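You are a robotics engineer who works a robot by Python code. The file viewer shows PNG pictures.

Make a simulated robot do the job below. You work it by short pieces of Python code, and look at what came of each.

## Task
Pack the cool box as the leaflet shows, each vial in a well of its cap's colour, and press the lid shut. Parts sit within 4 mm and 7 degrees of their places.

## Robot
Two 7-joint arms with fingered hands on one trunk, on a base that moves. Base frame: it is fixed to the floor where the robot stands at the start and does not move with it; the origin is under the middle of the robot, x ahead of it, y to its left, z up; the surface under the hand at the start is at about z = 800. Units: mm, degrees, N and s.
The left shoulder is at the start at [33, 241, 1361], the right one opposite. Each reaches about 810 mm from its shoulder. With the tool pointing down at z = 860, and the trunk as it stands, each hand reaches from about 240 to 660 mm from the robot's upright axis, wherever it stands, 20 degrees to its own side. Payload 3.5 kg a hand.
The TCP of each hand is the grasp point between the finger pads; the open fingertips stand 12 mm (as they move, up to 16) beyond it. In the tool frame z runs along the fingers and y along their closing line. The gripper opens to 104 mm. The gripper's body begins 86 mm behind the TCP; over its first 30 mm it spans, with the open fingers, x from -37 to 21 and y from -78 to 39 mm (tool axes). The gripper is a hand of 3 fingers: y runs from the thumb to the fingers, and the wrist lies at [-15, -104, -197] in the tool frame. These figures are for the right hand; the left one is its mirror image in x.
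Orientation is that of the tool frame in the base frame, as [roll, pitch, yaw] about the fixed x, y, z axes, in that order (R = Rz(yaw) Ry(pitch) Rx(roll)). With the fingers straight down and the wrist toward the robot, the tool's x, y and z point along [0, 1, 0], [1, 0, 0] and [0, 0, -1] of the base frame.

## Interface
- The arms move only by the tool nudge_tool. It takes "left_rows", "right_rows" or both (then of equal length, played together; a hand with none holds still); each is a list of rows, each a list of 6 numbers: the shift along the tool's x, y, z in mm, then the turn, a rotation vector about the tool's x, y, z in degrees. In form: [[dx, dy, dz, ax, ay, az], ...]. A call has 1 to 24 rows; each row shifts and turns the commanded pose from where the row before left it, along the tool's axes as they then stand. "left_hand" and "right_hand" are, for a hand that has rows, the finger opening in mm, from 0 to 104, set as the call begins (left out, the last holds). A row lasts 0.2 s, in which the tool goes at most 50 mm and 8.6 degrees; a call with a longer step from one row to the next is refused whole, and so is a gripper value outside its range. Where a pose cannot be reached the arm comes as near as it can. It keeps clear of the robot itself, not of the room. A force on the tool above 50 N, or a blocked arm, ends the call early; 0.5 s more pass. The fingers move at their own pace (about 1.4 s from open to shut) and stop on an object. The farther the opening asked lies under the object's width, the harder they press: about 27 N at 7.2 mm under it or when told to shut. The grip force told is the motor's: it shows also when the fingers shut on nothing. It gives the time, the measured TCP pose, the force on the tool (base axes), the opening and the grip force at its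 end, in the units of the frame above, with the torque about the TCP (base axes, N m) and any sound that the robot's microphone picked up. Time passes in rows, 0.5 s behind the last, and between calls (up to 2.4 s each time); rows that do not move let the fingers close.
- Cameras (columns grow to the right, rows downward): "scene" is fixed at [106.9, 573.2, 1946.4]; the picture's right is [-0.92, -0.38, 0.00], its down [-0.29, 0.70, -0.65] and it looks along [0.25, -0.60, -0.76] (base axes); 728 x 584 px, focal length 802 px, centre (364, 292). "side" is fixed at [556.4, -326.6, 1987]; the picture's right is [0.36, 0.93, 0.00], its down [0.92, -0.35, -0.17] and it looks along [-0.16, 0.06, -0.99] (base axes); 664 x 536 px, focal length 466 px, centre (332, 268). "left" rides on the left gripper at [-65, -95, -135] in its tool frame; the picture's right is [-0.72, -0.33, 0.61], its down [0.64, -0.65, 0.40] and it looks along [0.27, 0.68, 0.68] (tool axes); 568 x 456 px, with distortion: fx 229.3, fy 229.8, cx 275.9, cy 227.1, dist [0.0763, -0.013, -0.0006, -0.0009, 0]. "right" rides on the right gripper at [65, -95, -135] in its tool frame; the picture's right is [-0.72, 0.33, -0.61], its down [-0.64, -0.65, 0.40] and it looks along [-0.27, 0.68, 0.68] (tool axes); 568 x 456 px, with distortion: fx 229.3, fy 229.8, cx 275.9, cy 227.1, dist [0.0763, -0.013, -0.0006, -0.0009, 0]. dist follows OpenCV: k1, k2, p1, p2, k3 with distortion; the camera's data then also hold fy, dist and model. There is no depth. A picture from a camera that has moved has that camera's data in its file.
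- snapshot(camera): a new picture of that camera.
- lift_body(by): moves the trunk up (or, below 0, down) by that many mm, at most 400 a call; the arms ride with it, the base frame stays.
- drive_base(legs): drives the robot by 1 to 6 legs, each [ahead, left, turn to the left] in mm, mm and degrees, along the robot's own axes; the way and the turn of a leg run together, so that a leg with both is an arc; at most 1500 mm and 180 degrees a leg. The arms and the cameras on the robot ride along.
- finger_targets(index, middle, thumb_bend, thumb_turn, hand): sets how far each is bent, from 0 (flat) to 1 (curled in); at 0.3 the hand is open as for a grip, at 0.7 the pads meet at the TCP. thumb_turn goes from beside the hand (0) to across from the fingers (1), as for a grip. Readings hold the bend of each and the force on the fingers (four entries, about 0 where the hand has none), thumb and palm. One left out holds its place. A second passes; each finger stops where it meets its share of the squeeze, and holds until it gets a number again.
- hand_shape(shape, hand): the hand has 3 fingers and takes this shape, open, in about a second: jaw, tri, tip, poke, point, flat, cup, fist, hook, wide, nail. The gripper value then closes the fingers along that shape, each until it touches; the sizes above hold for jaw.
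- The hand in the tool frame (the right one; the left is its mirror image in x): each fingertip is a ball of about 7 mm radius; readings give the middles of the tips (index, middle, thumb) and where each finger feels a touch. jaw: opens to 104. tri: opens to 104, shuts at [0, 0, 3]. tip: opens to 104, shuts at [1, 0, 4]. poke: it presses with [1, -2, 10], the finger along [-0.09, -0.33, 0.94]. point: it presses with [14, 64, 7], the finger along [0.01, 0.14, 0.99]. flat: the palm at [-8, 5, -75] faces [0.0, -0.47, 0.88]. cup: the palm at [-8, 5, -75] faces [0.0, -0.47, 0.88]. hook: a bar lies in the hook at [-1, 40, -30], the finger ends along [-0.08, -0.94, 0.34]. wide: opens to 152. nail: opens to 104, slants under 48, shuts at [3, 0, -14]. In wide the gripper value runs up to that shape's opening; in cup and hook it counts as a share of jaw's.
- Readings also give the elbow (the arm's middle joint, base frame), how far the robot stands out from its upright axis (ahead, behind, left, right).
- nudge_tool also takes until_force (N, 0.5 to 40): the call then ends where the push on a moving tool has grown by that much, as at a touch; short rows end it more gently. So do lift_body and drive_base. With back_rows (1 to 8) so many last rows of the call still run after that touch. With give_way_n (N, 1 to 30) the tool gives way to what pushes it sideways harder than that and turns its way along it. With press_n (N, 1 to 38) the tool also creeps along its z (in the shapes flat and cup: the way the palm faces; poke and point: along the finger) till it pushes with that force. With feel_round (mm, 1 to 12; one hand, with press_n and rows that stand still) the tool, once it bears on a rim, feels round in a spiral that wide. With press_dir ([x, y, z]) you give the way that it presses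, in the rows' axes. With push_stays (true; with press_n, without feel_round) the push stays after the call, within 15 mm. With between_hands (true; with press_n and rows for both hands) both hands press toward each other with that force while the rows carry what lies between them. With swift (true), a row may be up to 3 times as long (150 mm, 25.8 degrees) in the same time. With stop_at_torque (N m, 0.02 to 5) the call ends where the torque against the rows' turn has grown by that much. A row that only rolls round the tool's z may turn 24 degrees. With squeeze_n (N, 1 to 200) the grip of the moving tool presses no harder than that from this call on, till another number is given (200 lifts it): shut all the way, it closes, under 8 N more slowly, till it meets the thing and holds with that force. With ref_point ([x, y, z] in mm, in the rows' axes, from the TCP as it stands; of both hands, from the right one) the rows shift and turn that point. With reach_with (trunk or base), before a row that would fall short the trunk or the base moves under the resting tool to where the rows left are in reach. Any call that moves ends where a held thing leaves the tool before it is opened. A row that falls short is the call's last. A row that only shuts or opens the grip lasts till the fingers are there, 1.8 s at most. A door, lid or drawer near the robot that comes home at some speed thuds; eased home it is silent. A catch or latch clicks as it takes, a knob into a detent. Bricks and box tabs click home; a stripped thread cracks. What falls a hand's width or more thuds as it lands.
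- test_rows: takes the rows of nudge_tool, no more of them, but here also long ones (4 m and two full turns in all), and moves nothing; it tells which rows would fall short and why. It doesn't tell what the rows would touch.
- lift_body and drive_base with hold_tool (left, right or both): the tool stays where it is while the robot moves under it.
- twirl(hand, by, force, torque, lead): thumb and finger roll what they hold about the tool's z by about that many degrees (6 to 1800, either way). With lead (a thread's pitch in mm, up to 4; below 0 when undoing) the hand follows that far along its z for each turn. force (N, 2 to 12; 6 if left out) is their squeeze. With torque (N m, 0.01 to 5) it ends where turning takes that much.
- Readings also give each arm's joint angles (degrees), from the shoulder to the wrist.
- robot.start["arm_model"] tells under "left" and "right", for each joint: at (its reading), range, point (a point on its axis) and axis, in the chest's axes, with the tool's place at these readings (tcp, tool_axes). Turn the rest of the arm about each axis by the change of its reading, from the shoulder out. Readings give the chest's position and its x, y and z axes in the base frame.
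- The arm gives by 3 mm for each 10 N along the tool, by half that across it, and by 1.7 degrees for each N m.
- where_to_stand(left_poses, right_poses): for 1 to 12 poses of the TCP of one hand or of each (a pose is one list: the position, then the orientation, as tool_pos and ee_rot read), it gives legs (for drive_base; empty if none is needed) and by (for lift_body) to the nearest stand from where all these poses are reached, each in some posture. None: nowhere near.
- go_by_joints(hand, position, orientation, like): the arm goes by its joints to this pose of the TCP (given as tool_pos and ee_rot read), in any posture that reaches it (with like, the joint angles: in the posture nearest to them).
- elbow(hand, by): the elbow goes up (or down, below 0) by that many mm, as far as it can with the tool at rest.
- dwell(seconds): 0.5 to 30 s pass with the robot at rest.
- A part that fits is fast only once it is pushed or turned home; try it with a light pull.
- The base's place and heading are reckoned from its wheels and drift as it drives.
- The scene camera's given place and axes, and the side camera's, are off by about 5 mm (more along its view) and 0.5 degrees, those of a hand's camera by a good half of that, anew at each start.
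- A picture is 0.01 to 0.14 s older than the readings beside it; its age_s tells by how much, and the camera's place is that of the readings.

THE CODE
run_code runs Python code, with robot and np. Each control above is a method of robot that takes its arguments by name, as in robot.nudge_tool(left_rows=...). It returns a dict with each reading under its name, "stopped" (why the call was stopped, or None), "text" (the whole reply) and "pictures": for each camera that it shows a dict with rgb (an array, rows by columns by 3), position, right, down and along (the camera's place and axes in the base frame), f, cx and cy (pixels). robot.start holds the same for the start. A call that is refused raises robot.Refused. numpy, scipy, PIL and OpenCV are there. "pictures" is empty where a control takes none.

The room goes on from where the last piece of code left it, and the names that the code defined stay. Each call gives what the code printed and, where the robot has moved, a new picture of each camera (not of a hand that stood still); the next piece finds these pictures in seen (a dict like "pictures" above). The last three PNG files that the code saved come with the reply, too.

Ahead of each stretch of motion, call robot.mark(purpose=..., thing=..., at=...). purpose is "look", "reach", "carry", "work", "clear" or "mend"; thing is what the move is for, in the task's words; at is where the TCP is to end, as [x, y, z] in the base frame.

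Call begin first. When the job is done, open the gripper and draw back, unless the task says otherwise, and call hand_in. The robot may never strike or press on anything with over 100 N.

Request:
begin()

```text
The code runs in /workdir/runs/start0.
clock: 0.0
left_tool_pos: [446.1, 105.5, 1124.1]
left_ee_rot: [179.9, 0.0, 90.0]
left_wrist_force: [-0.4, 0.1, -0.6]
left_ft_torque: [0.0, -0.01, 0.01]
left_grip_width: 103.9
left_finger_force: 0.0
left_shape: jaw
left_bend: [0.3, 0.3, 0.3, 0.97]
left_finger forces: [0.0, 0.1, 0.0, 0.1, 0.0, 0.0]
left_fingertips: [[-5.8, 57.5, 3.1], [11.4, 59.4, 4.4], [-0.1, -58.8, 1.8]]
left_joint angles: [31.2, 2.4, -27.1, 121.8, -1.6, -113.7, 26.5]
left_elbow: [200.7, 238.2, 1111.3]
right_tool_pos: [252.6, -520.2, 1083.1]
right_ee_rot: [180.0, 0.0, 90.1]
right_wrist_force: [0.1, -0.6, 0.1]
right_ft_torque: [0.0, 0.0, 0.02]
right_grip_width: 103.6
right_finger_force: 0.0
right_shape: jaw
right_bend: [0.3, 0.3, 0.3, 0.97]
right_finger forces: [0.0, 0.0, 0.0, 0.0, 0.0, 0.0]
right_fingertips: [[6.3, 58.4, 2.7], [-10.7, 58.8, 4.0], [-0.3, -58.6, 1.2]]
right_joint angles: [-26.4, 32.6, 59.8, 123.6, 64.0, -88.4, -18.0]
right_elbow: [-68.3, -424.2, 1143.3]
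trunk travel left (down, up): [-455.0, 299.0]
robot x, y, heading: [-0.7, 5.3, 0.1]
stands out: [522.0, 240.0, 307.0, 579.0]
chest position: [12.6, -0.2, 1361.6]
chest axes: [[0.9993, 0.0, -0.0369], [0.0, 1.0, 0.0], [0.0369, 0.0, 0.9993]]
at 0 s; pictures: scene, right, left, side
```

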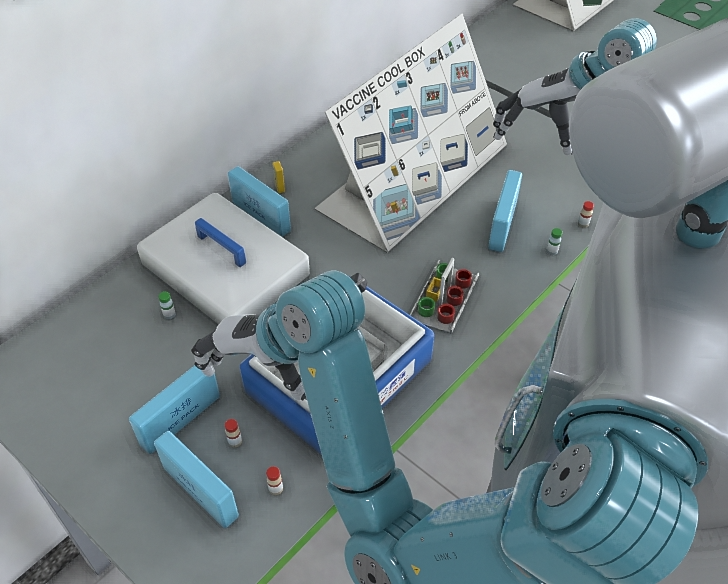

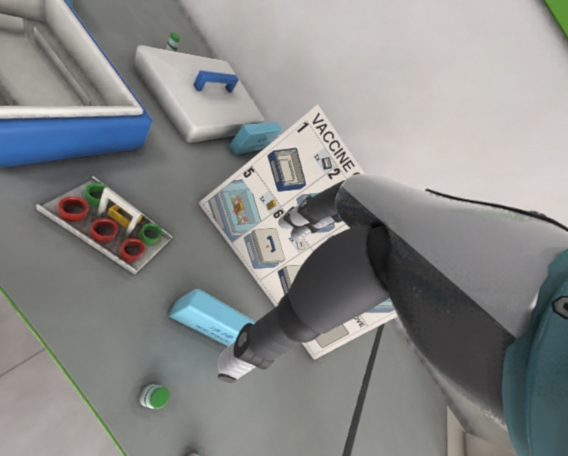

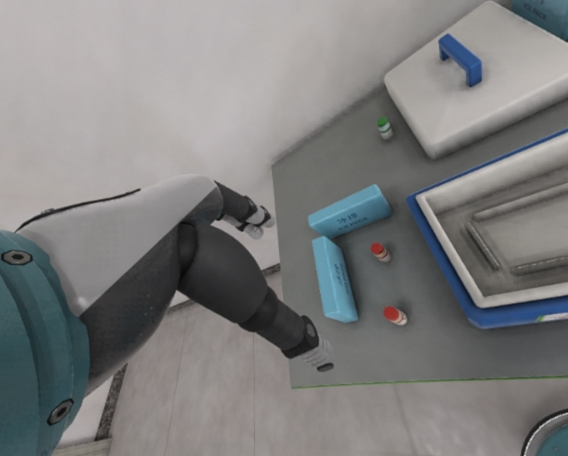

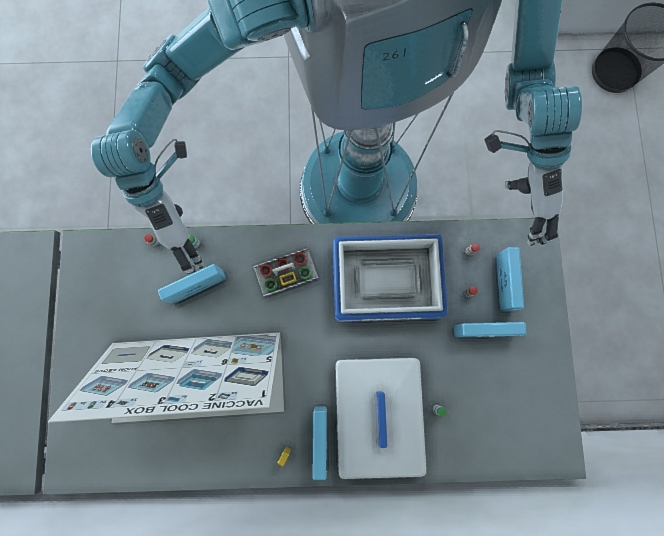

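```python
from PIL import Image
import cv2, os
print(robot.start.keys())
P=robot.start['pictures']
for k,v in P.items():
    print(k,{a:(b if a!='rgb' else b.shape) for a,b in v.items()})
def crop(pic,box,s,name,rot=0):
    im=Image.fromarray(pic['rgb'] if isinstance(pic,dict) else pic).crop(box)
    im=im.resize((int(im.width*s),int(im.height*s)),Image.BICUBIC)
    if rot: im=im.rotate(rot,expand=True)
    im.save(name)
crop(P['scene'],(310,0,530,260),5,'a.png')
crop(P['side'],(40,320,300,430),5,'b.png',180)
crop(P['right'],(190,90,410,370),4,'c.png')
print(robot.start['arm_model'])
```

```text
dict_keys(['stopped', 'text', 'clock', 'left_tool_pos', 'left_ee_rot', 'left_wrist_force', 'left_ft_torque', 'left_grip_width', 'left_finger_force', 'left_shape', 'left_bend', 'left_finger forces', 'left_fingertips', 'left_joint angles', 'left_elbow', 'right_tool_pos', 'right_ee_rot', 'right_wrist_force', 'right_ft_torque', 'right_grip_width', 'right_finger_force', 'right_shape', 'right_bend', 'right_finger forces', 'right_fingertips', 'right_joint angles', 'right_elbow', 'trunk travel left (down, up)', 'robot x, y, heading', 'stands out', 'chest position', 'chest axes', 'pictures', 'arm_model'])
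scene {'position': array([ 106.9,  573.2, 1946.4]), 'right': array([-0.9232, -0.3844,  0.    ]), 'down': array([-0.2931,  0.7039, -0.647 ]), 'along': array([ 0.2487, -0.5973, -0.7625]), 'f': 802.3, 'cx': 364.0, 'cy': 292.0, 'age_s': 0.043, 'rgb': (584, 728, 3)}
right {'position': array([ 158.5, -454.9, 1218.1]), 'right': array([ 0.3253, -0.7202,  0.6128]), 'down': array([-0.6527, -0.64  , -0.4056]), 'along': array([ 0.6842, -0.268 , -0.6783]), 'f': 229.3, 'cx': 275.9, 'cy': 227.1, 'fy': 229.8, 'dist': array([ 0.0763, -0.013 , -0.0006, -0.0009,  0.    ]), 'model': 'radial', 'age_s': 0.025, 'rgb': (456, 568, 3)}
left {'position': array([ 349.7,   41.9, 1258.4]), 'right': array([-0.3269, -0.7176, -0.615 ]), 'down': array([-0.6519,  0.6424, -0.4031]), 'along': array([ 0.6842,  0.2691, -0.6777]), 'f': 229.3, 'cx': 275.9, 'cy': 227.1, 'fy': 229.8, 'dist': array([ 0.0763, -0.013 , -0.0006, -0.0009,  0.    ]), 'model': 'radial', 'age_s': 0.041, 'rgb': (456, 568, 3)}
side {'position': array([ 556.4, -326.6, 1987. ]), 'right': array([0.3587, 0.9335, 0.    ]), 'down': array([ 0.9196, -0.3533, -0.1715]), 'along': array([-0.1601,  0.0615, -0.9852]), 'f': 466.5, 'cx': 332.0, 'cy': 268.0, 'age_s': 0.031, 'rgb': (536, 664, 3)}
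{'left': {'at': [31.2, 2.39, -27.12, 121.81, -1.65, -113.69, 26.52], 'range': [[-66.0, 170.0], [-23.0, 147.0], [-147.0, 147.0], [2.0, 144.0], [-164.0, 164.0], [-115.0, 115.0], [-172.0, 172.0]], 'point': [[20.0, 173.5, 0.0], [20.0, 240.5, 0.0], [66.8, 244.3, -77.3], [198.3, 240.0, -245.0], [256.6, 197.7, -185.3], [329.1, 120.3, -28.4], [363.8, 120.3, -71.1]], 'axis': [[0.0, -1.0, 0.0], [0.8554, 0.0, 0.518], [-0.5176, -0.0417, 0.8546], [-0.3707, -0.8893, -0.2679], [-0.3825, 0.409, -0.8285], [-0.3462, -0.8948, -0.2819], [-0.6308, -0.0004, 0.7759]], 'slides': [False, False, False, False, False, False, False], 'tcp': [440.7, 105.3, -221.7], 'tool_axes': [[-0.0003, 1.0, 0.0003], [0.9993, 0.0003, 0.0369], [0.0369, 0.0003, -0.9993]]}, 'right': {'at': [-26.36, 32.57, 59.76, 123.56, 64.01, -88.41, -18.01], 'range': [[-66.0, 170.0], [-23.0, 147.0], [-147.0, 147.0], [2.0, 144.0], [-164.0, 164.0], [-115.0, 115.0], [-172.0, 172.0]], 'point': [[20.0, -173.5, 0.0], [20.0, -240.5, 0.0], [-13.9, -289.2, -68.3], [-74.0, -423.8, -222.2], [-5.2, -475.8, -185.7], [137.7, -534.3, -76.2], [172.4, -534.3, -118.9]], 'axis': [[0.0, -1.0, 0.0], [-0.896, 0.0, 0.4441], [-0.3742, -0.5384, -0.7551], [-0.6536, -0.4245, 0.6266], [0.755, -0.309, 0.5783], [-0.2398, -0.951, -0.1951], [0.6309, 0.0001, -0.7758]], 'slides': [False, False, False, False, False, False, False], 'tcp': [249.4, -519.2, -269.5], 'tool_axes': [[-0.0001, 1.0, 0.0001], [0.9993, 0.0001, 0.037], [0.037, 0.0001, -0.9993]]}}
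at 0 s; pictures: a.png, b.png, c.png
```

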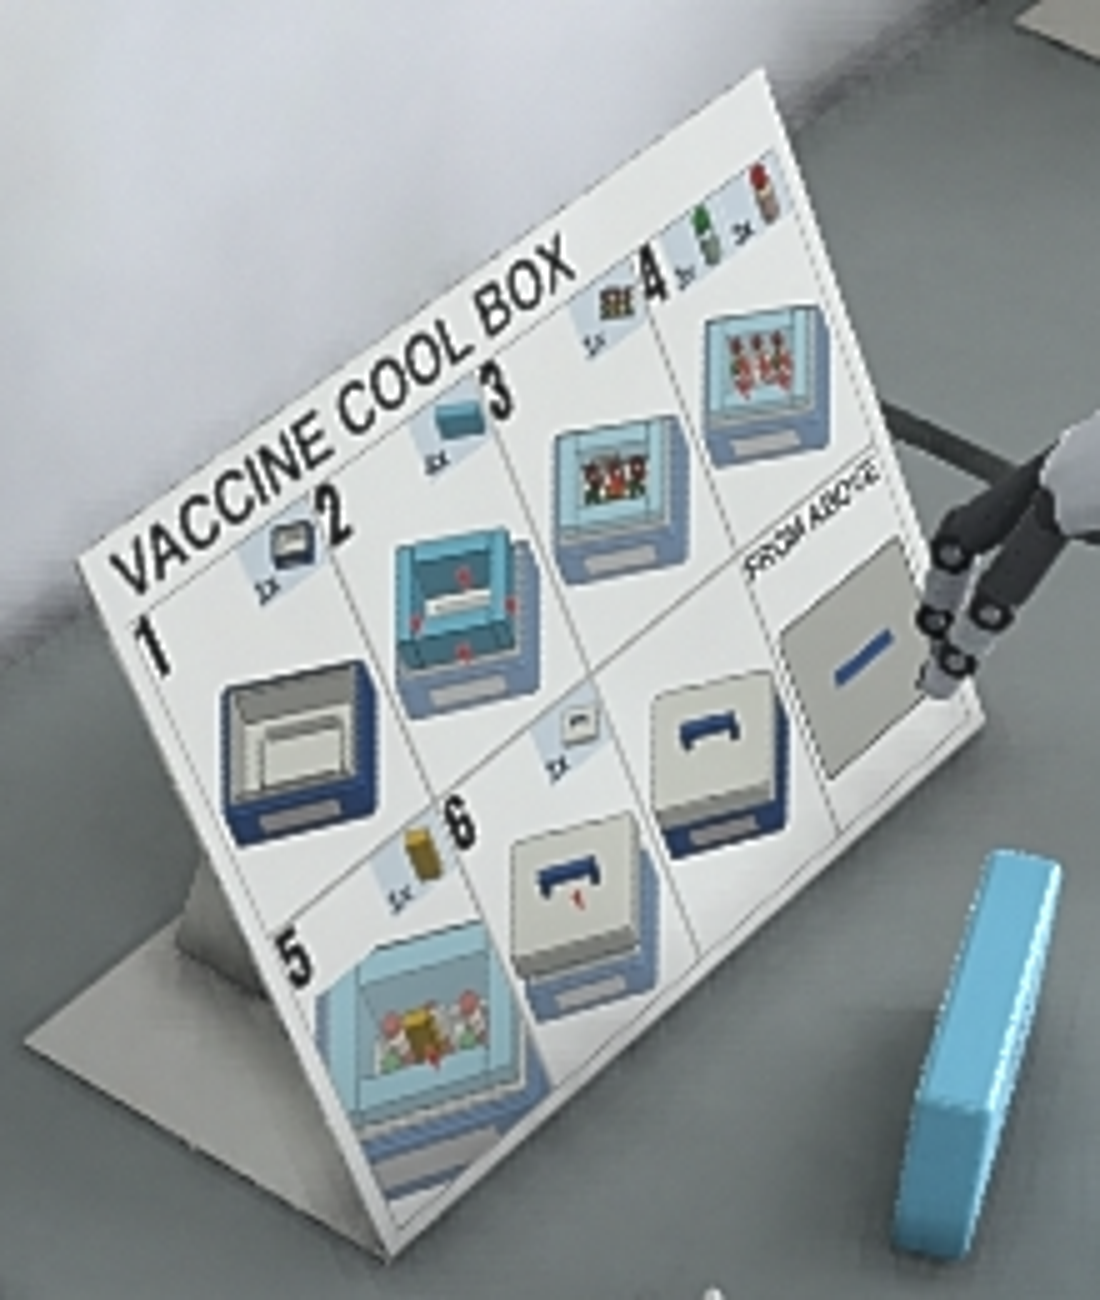

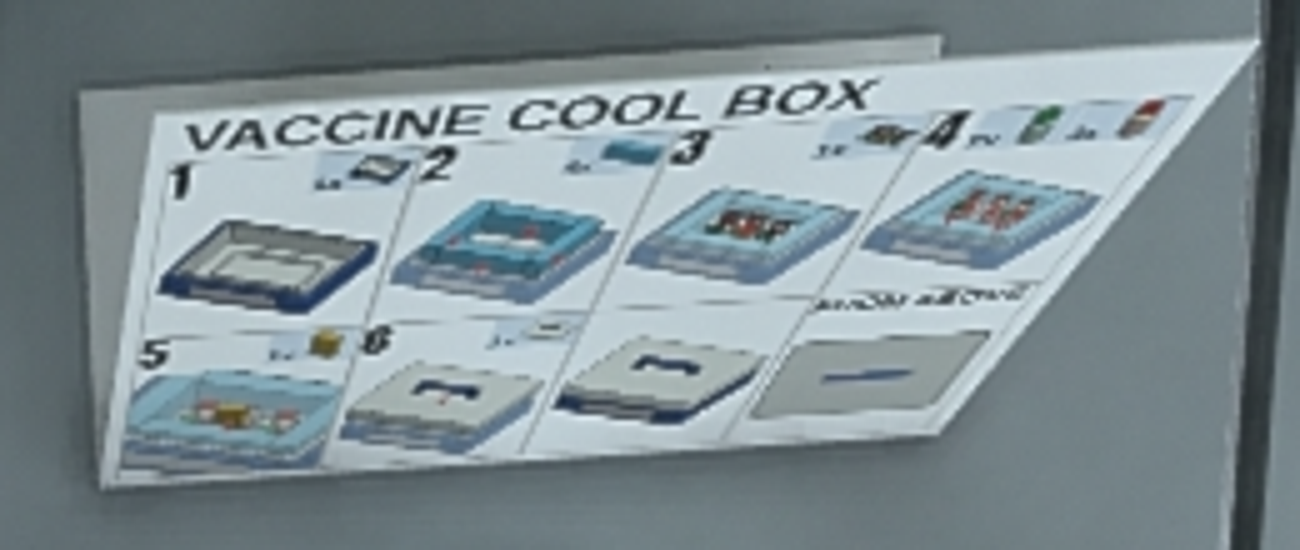

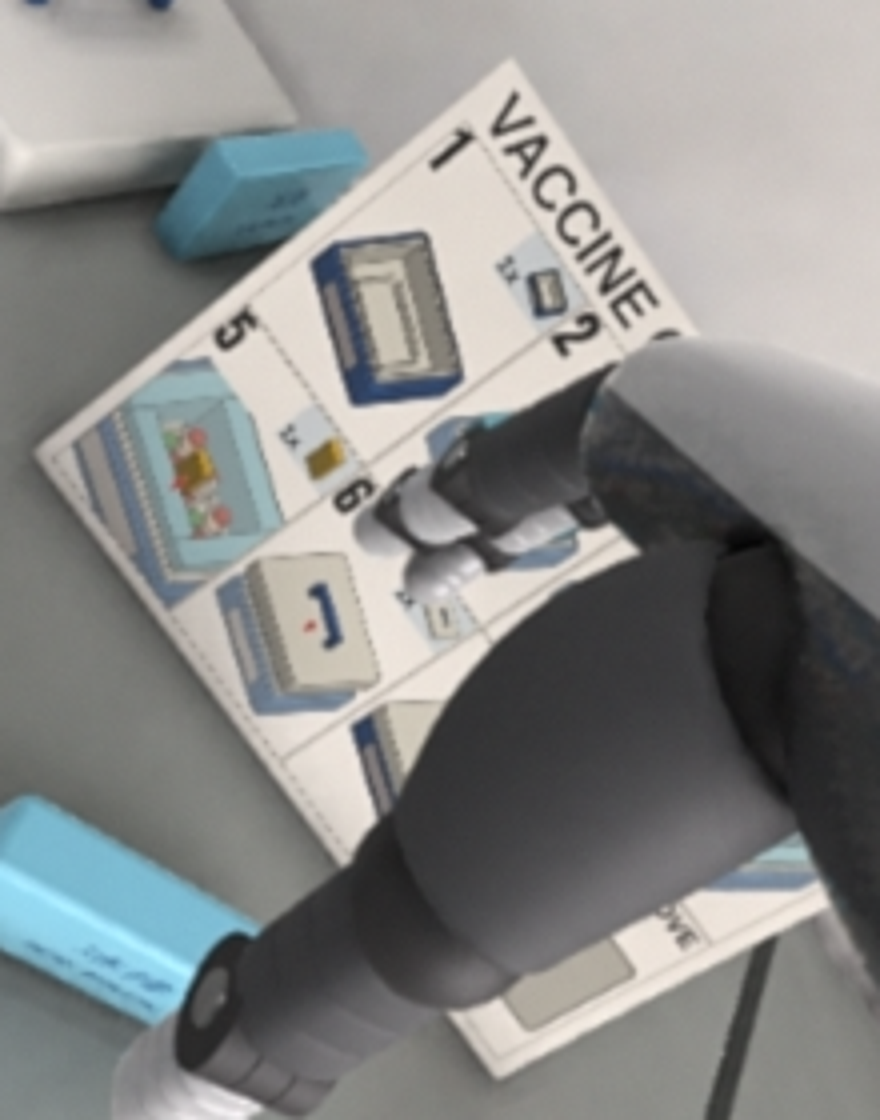

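```python
def avg(cam,n=6):
    L=[robot.snapshot(camera=cam) for i in range(n)]
    ps=[l['pictures'][cam] for l in L]
    p=dict(ps[0]); p['rgb']=np.mean([q['rgb'].astype(float) for q in ps],0).round().astype(np.uint8)
    return p
S={c:avg(c) for c in ['scene','side','left','right']}
src=np.float32([[310+75/5,562/5],[310+762/5,68/5],[310+985/5,720/5],[310+388/5,1262/5]])-0.5
dst=np.float32([[0,0],[1600,0],[1600,1100],[0,1100]])
H=cv2.getPerspectiveTransform(src,dst)
Image.fromarray(cv2.warpPerspective(S['scene']['rgb'],H,(1600,1100),flags=cv2.INTER_CUBIC)).save('a.png')
crop(S['side'],(230,215,560,350),4.5,'b.png',180)
crop(S['side'],(260,340,480,500),5,'c.png',180)
```

```text
at 0 s; pictures: a.png, b.png, c.png
```

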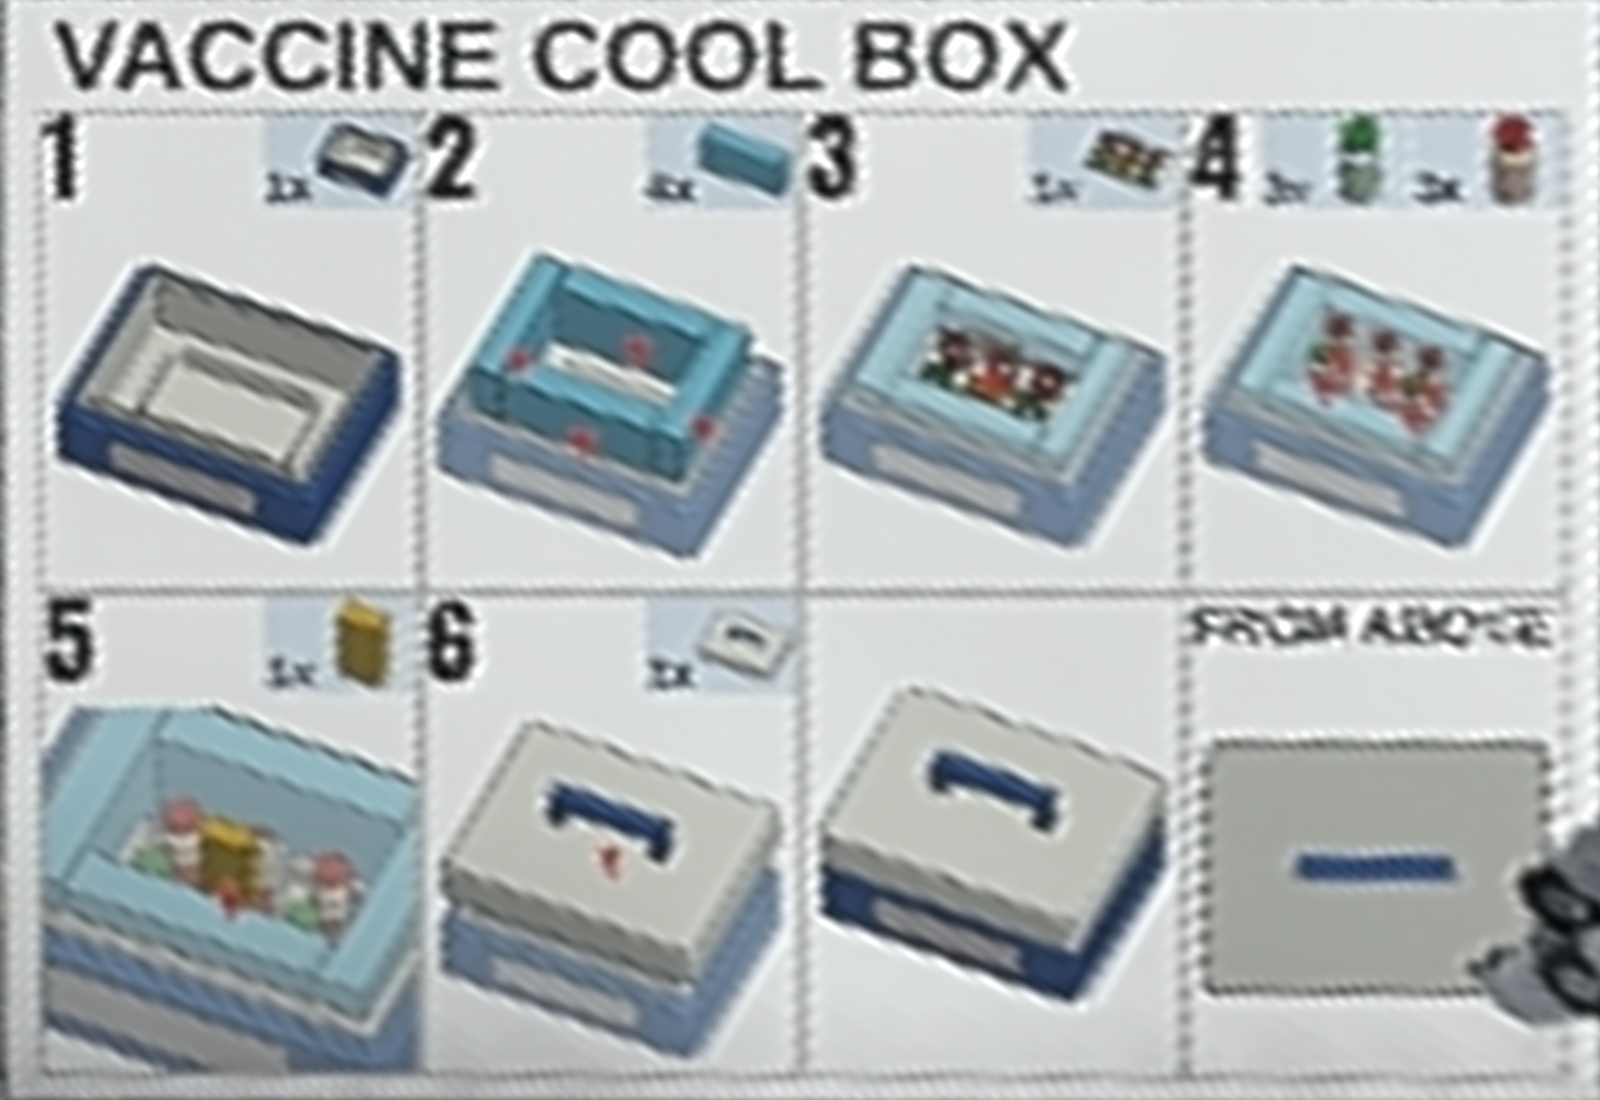

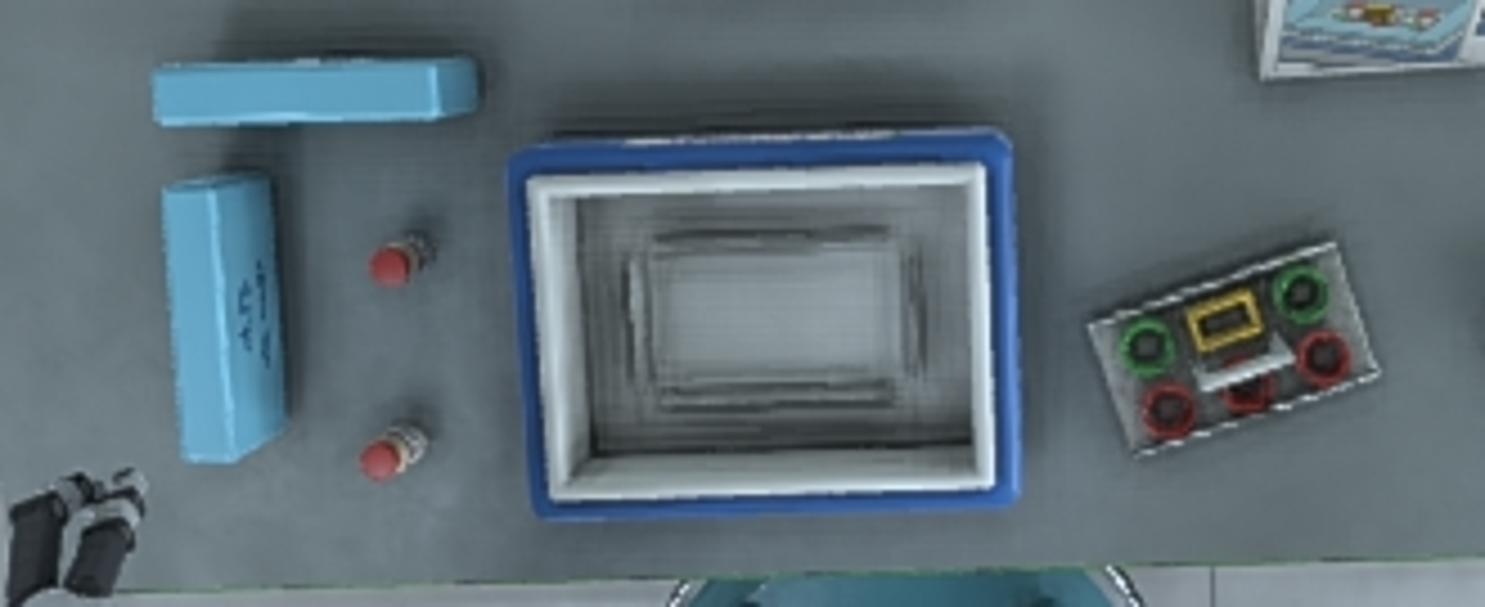

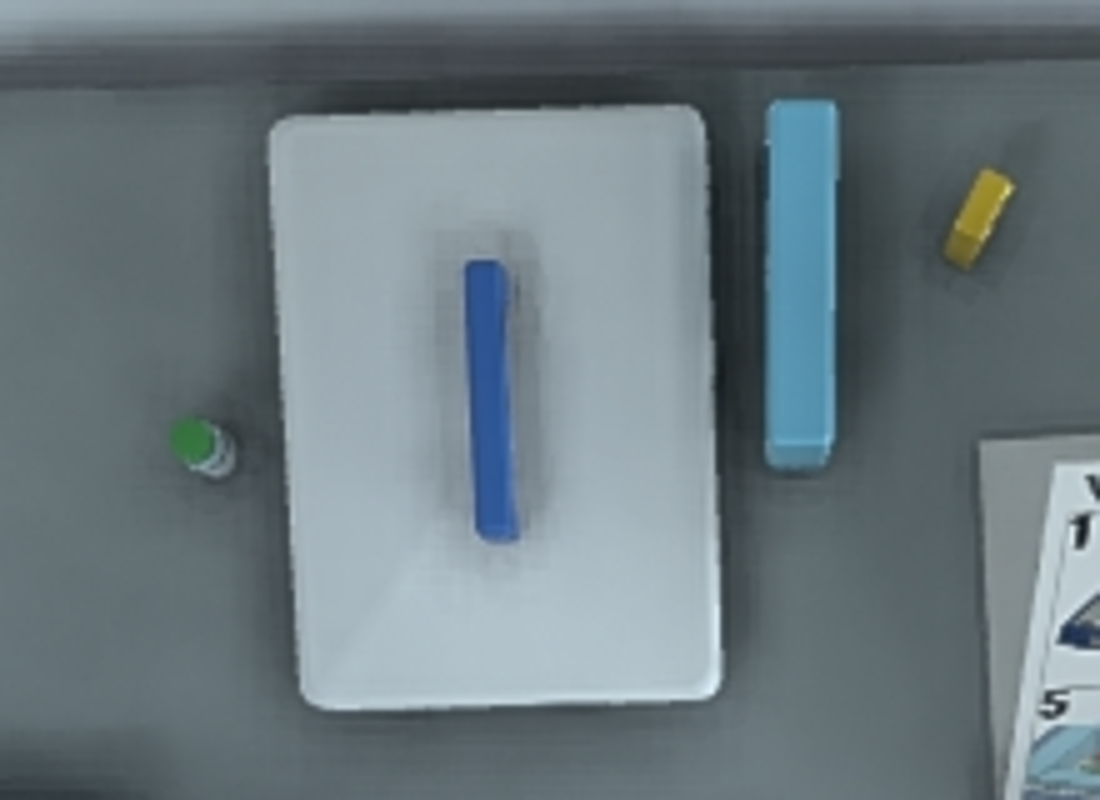

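```python
def gridcrop(pic,box,s,name,step=10,pts=None,lines=None):
    from PIL import ImageDraw
    rgb=pic['rgb'] if isinstance(pic,dict) else pic
    x0,y0,x1,y1=box
    M=np.float32([[s,0,(-x0+0.5)*s-0.5],[0,s,(-y0+0.5)*s-0.5]])
    im=Image.fromarray(cv2.warpAffine(rgb,M,(int((x1-x0)*s),int((y1-y0)*s)),flags=cv2.INTER_CUBIC))
    d=ImageDraw.Draw(im)
    # coordinates: continuous, pixel i covers [i,i+1]
    for x in range((x0//step+1)*step,x1,step):
        d.line([((x-x0)*s,0),((x-x0)*s,8)],fill=(255,255,0)); d.text(((x-x0)*s+2,8),str(x),fill=(255,255,0))
    for y in range((y0//step+1)*step,y1,step):
        d.line([(0,(y-y0)*s),(8,(y-y0)*s)],fill=(255,255,0)); d.text((10,(y-y0)*s-5),str(y),fill=(255,255,0))
    if pts is not None:
        for p in pts:
            u,v=(p[0]-x0)*s,(p[1]-y0)*s
            d.ellipse([u-2,v-2,u+2,v+2],fill=(255,0,255))
    if lines is not None:
        for L in lines:
            d.line([((p[0]-x0)*s,(p[1]-y0)*s) for p in L],fill=(255,0,255),width=1)
    im.save(name)
gridcrop(S['scene'],(340,240,500,420),7,'a.png')
gridcrop(S['right'],(0,0,290,290),4.5,'b.png',20)
gridcrop(S['left'],(290,0,568,345),4,'c.png',20)
```

```text
at 0 s; pictures: a.png, b.png, c.png
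```

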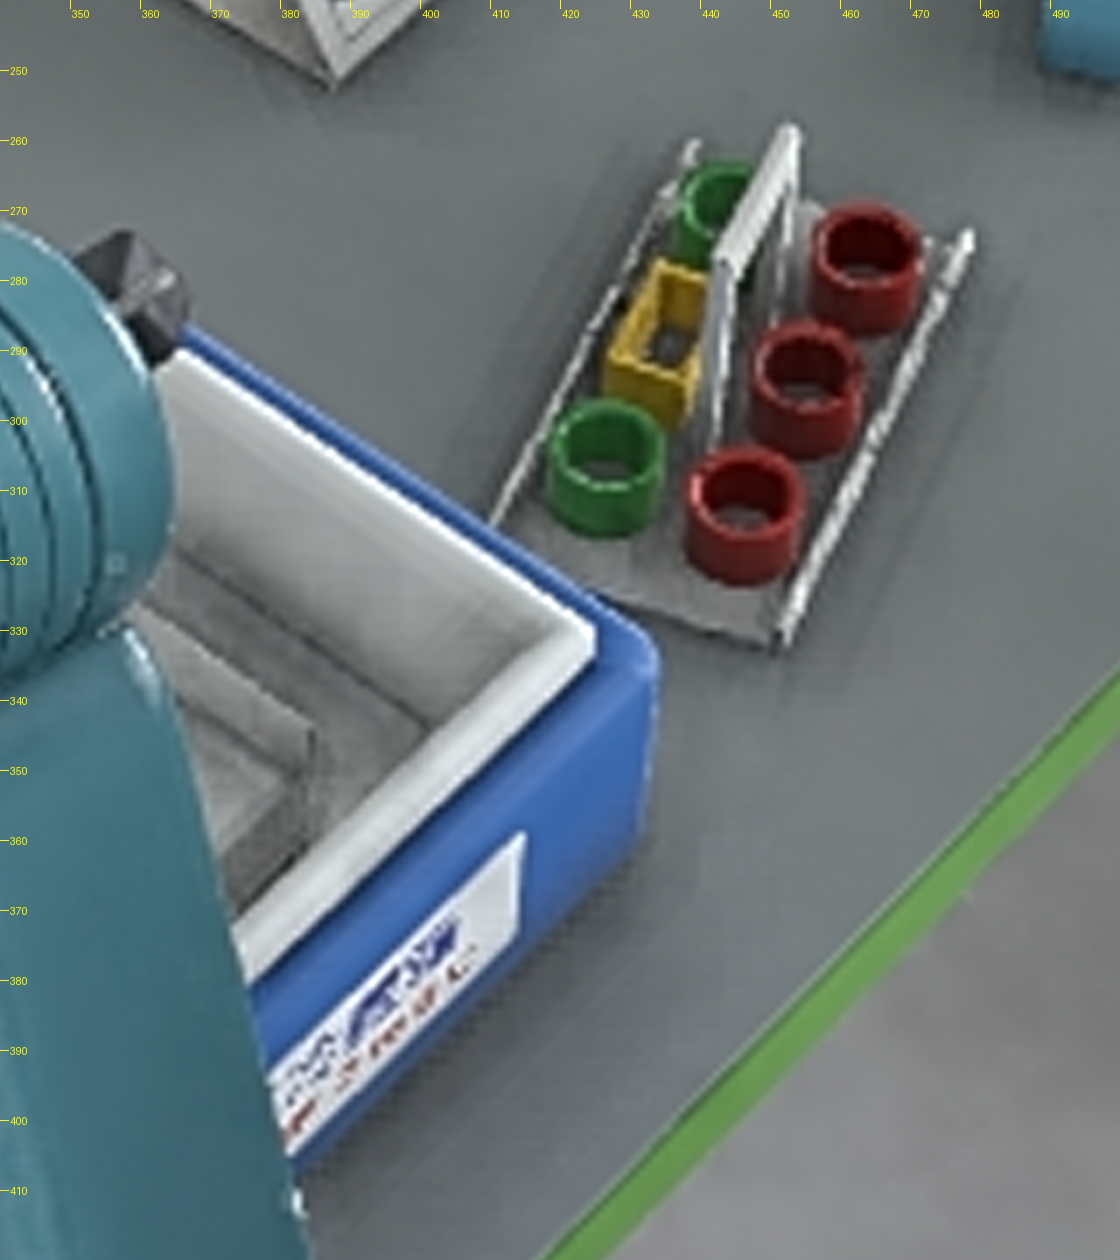

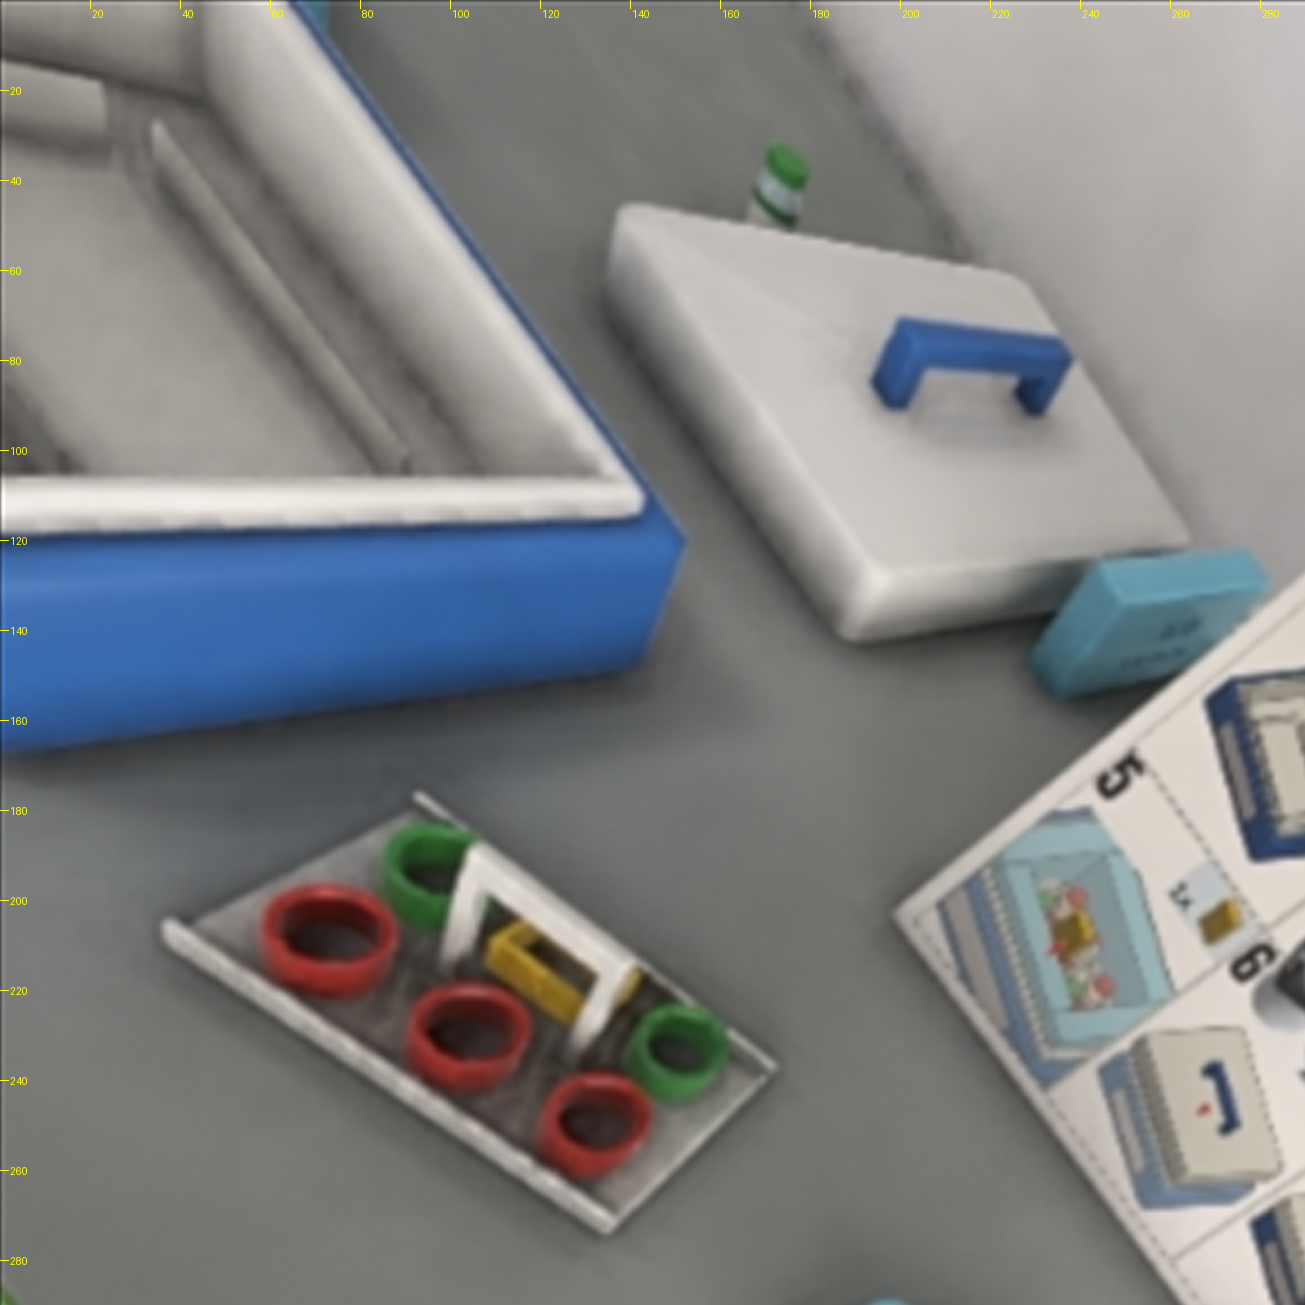

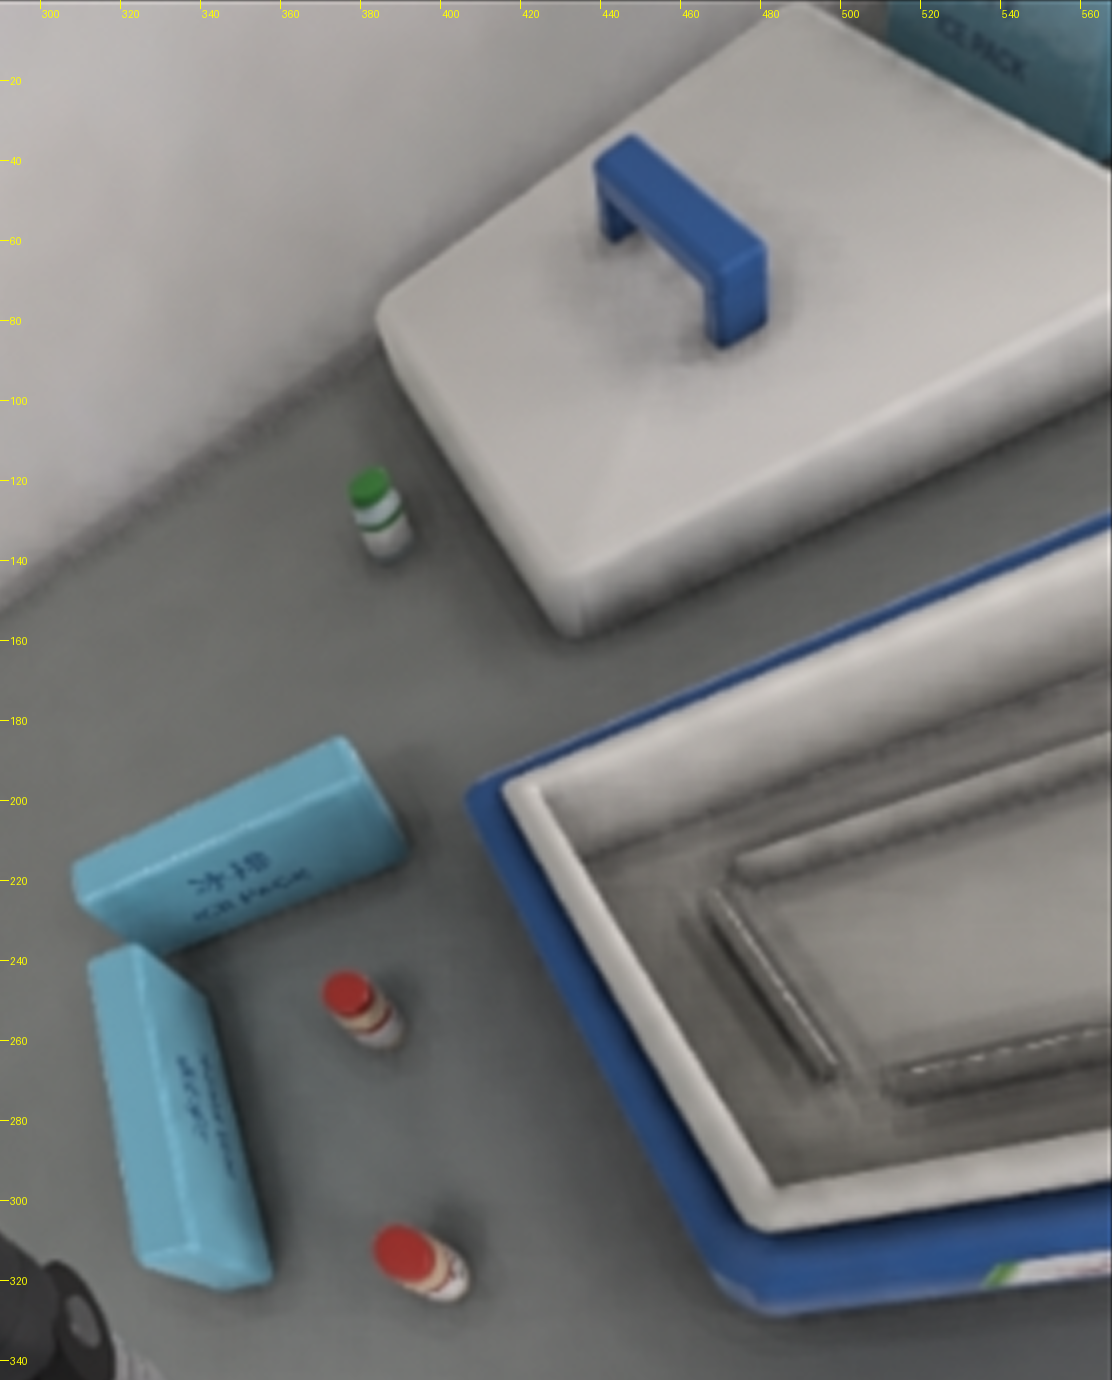

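```python
gridcrop(S['scene'],(120,280,330,540),5.5,'a.png')
gridcrop(S['scene'],(125,150,325,330),7,'b.png')
gridcrop(S['scene'],(475,155,615,275),9,'c.png')
```

```text
at 0 s; pictures: a.png, b.png, c.png
```

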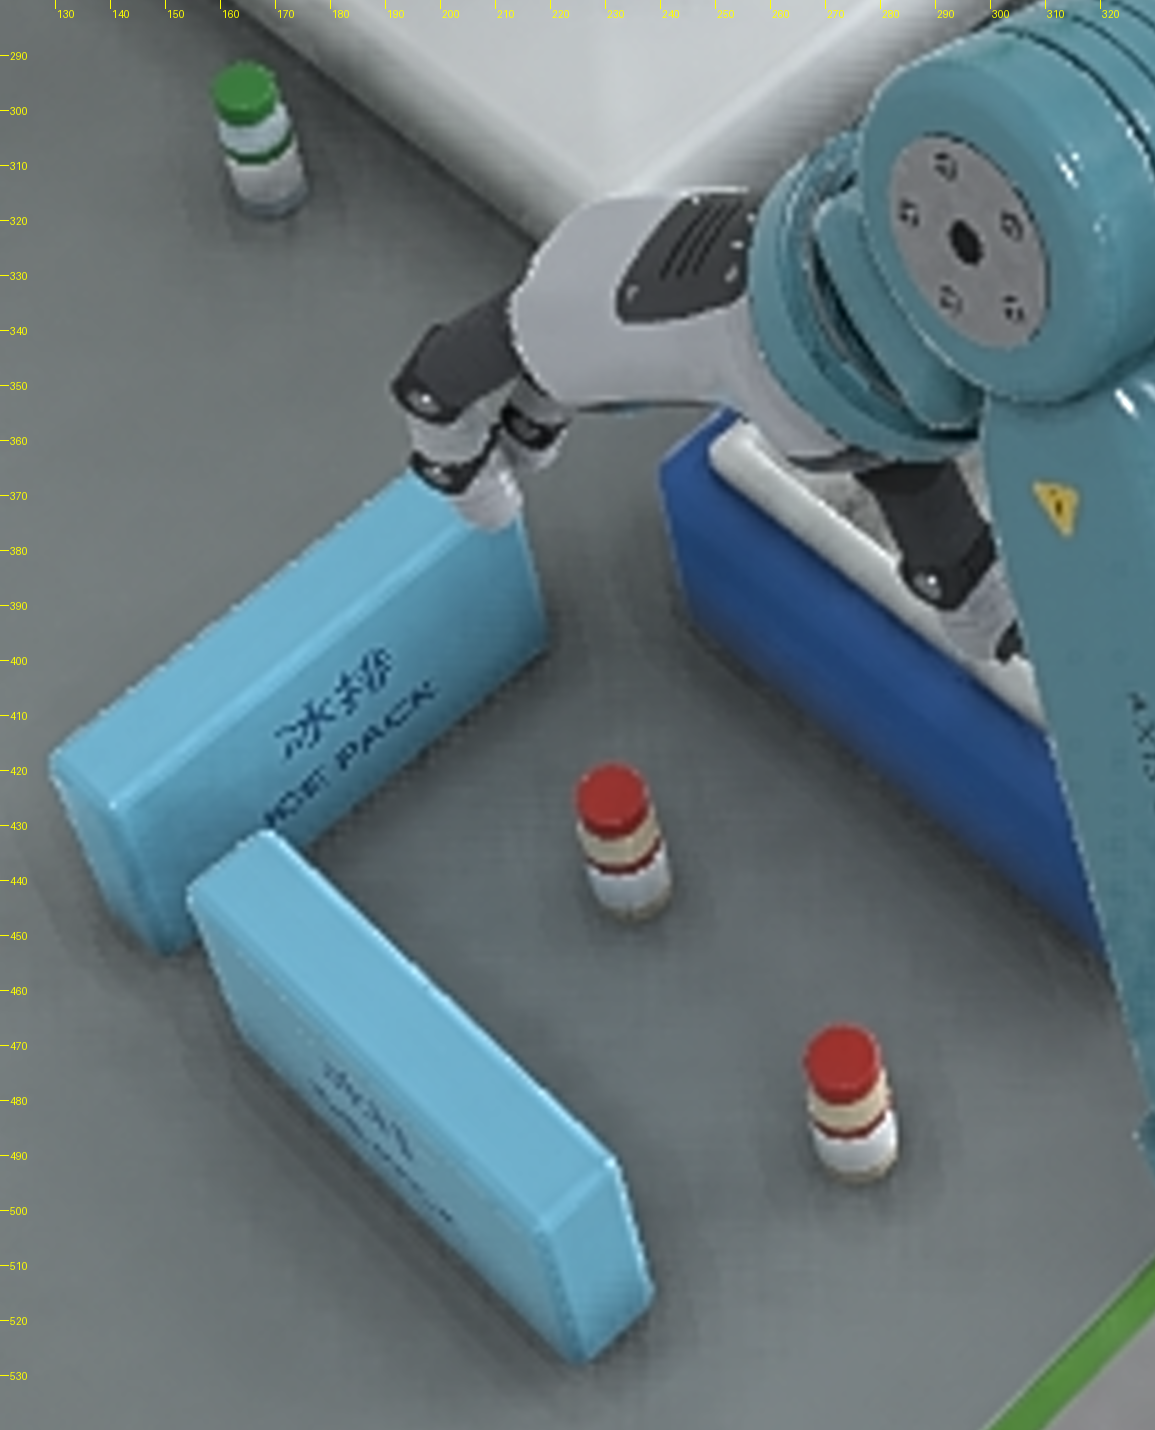

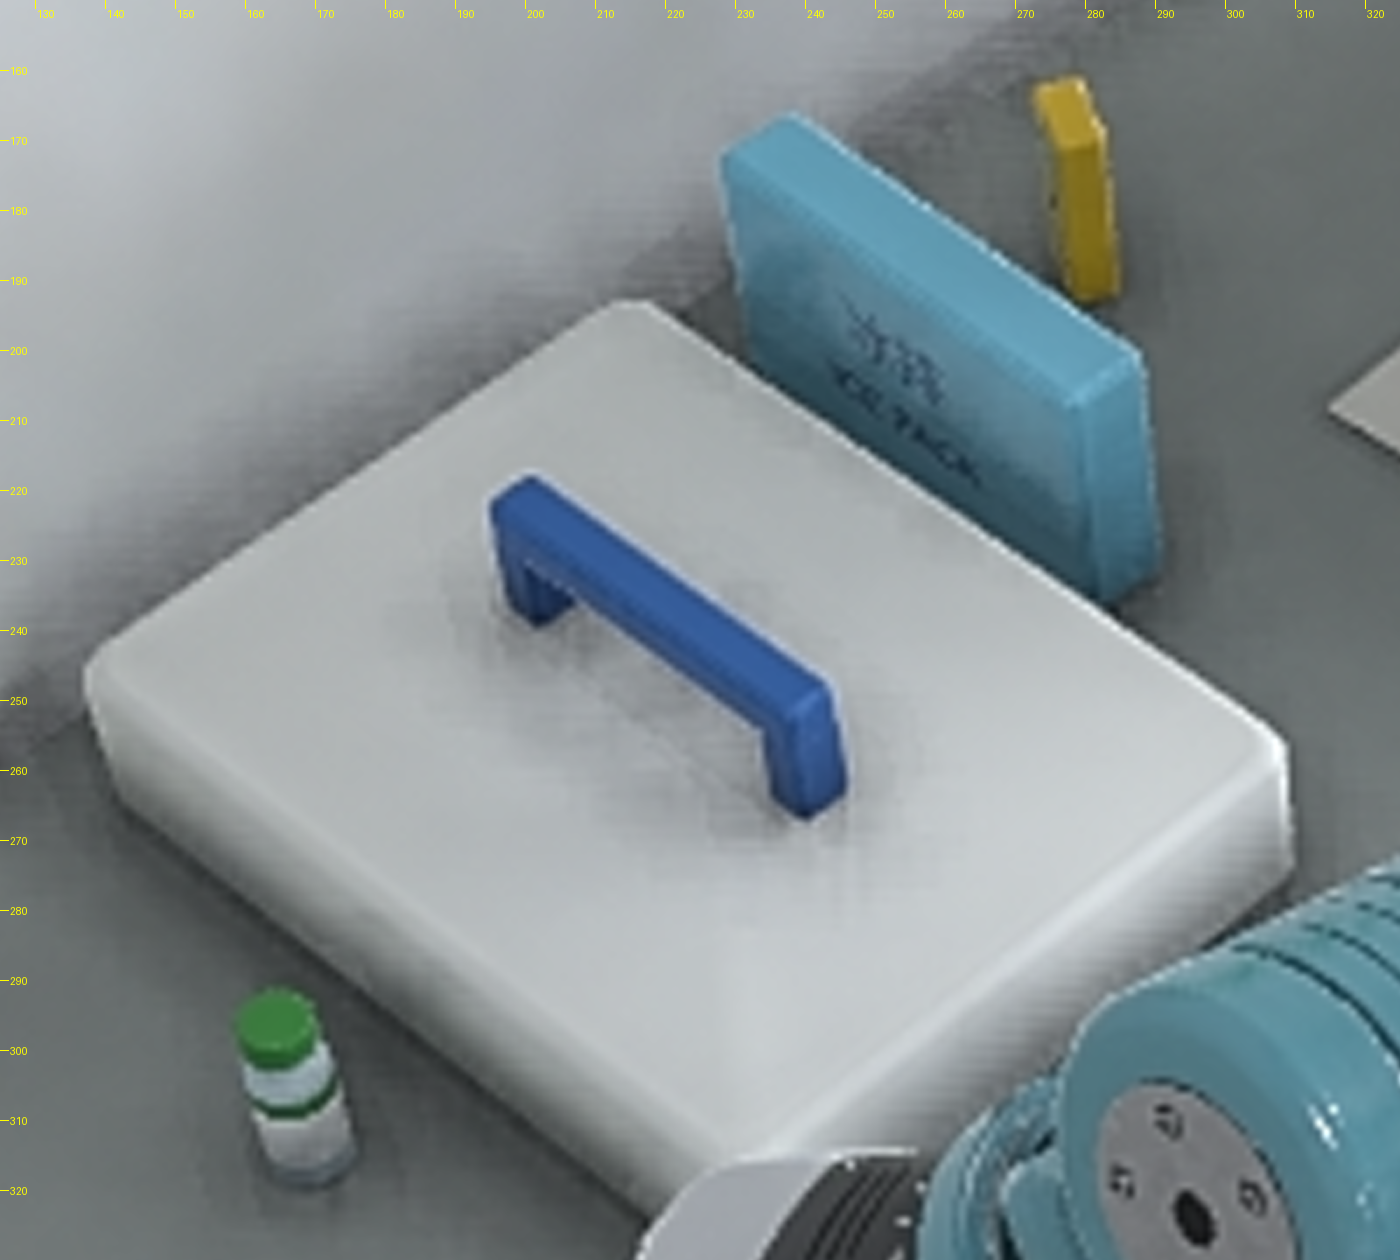

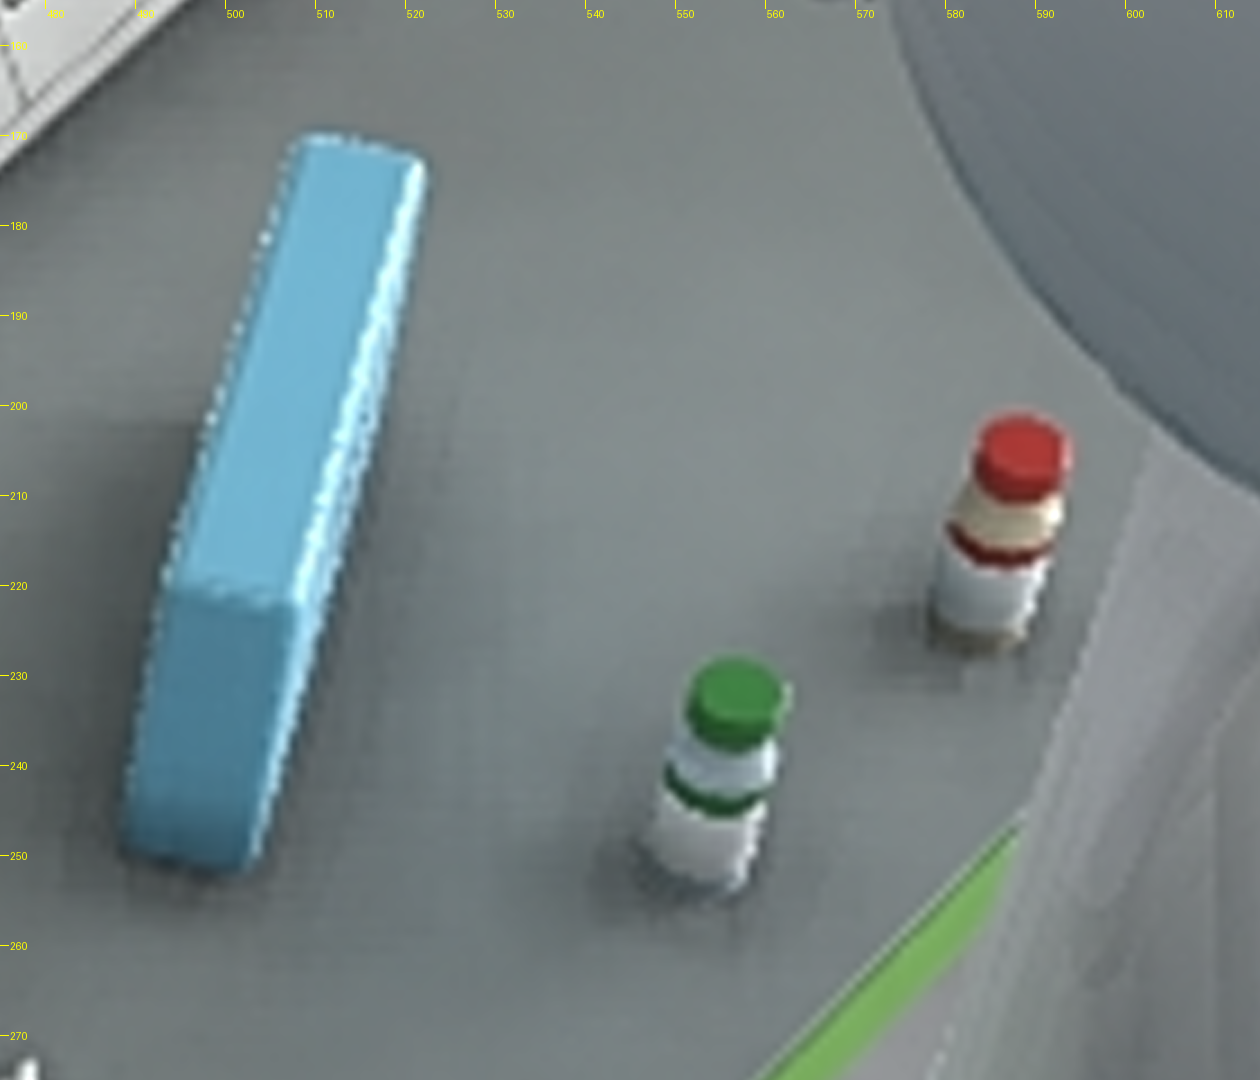

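```python
gridcrop(S['side'],(325,225,535,345),7,'a.png')
gridcrop(S['side'],(135,220,330,315),7.5,'b.png')
gridcrop(S['side'],(265,350,455,490),7.5,'c.png')
```

```text
at 0 s; pictures: a.png, b.png, c.png
```

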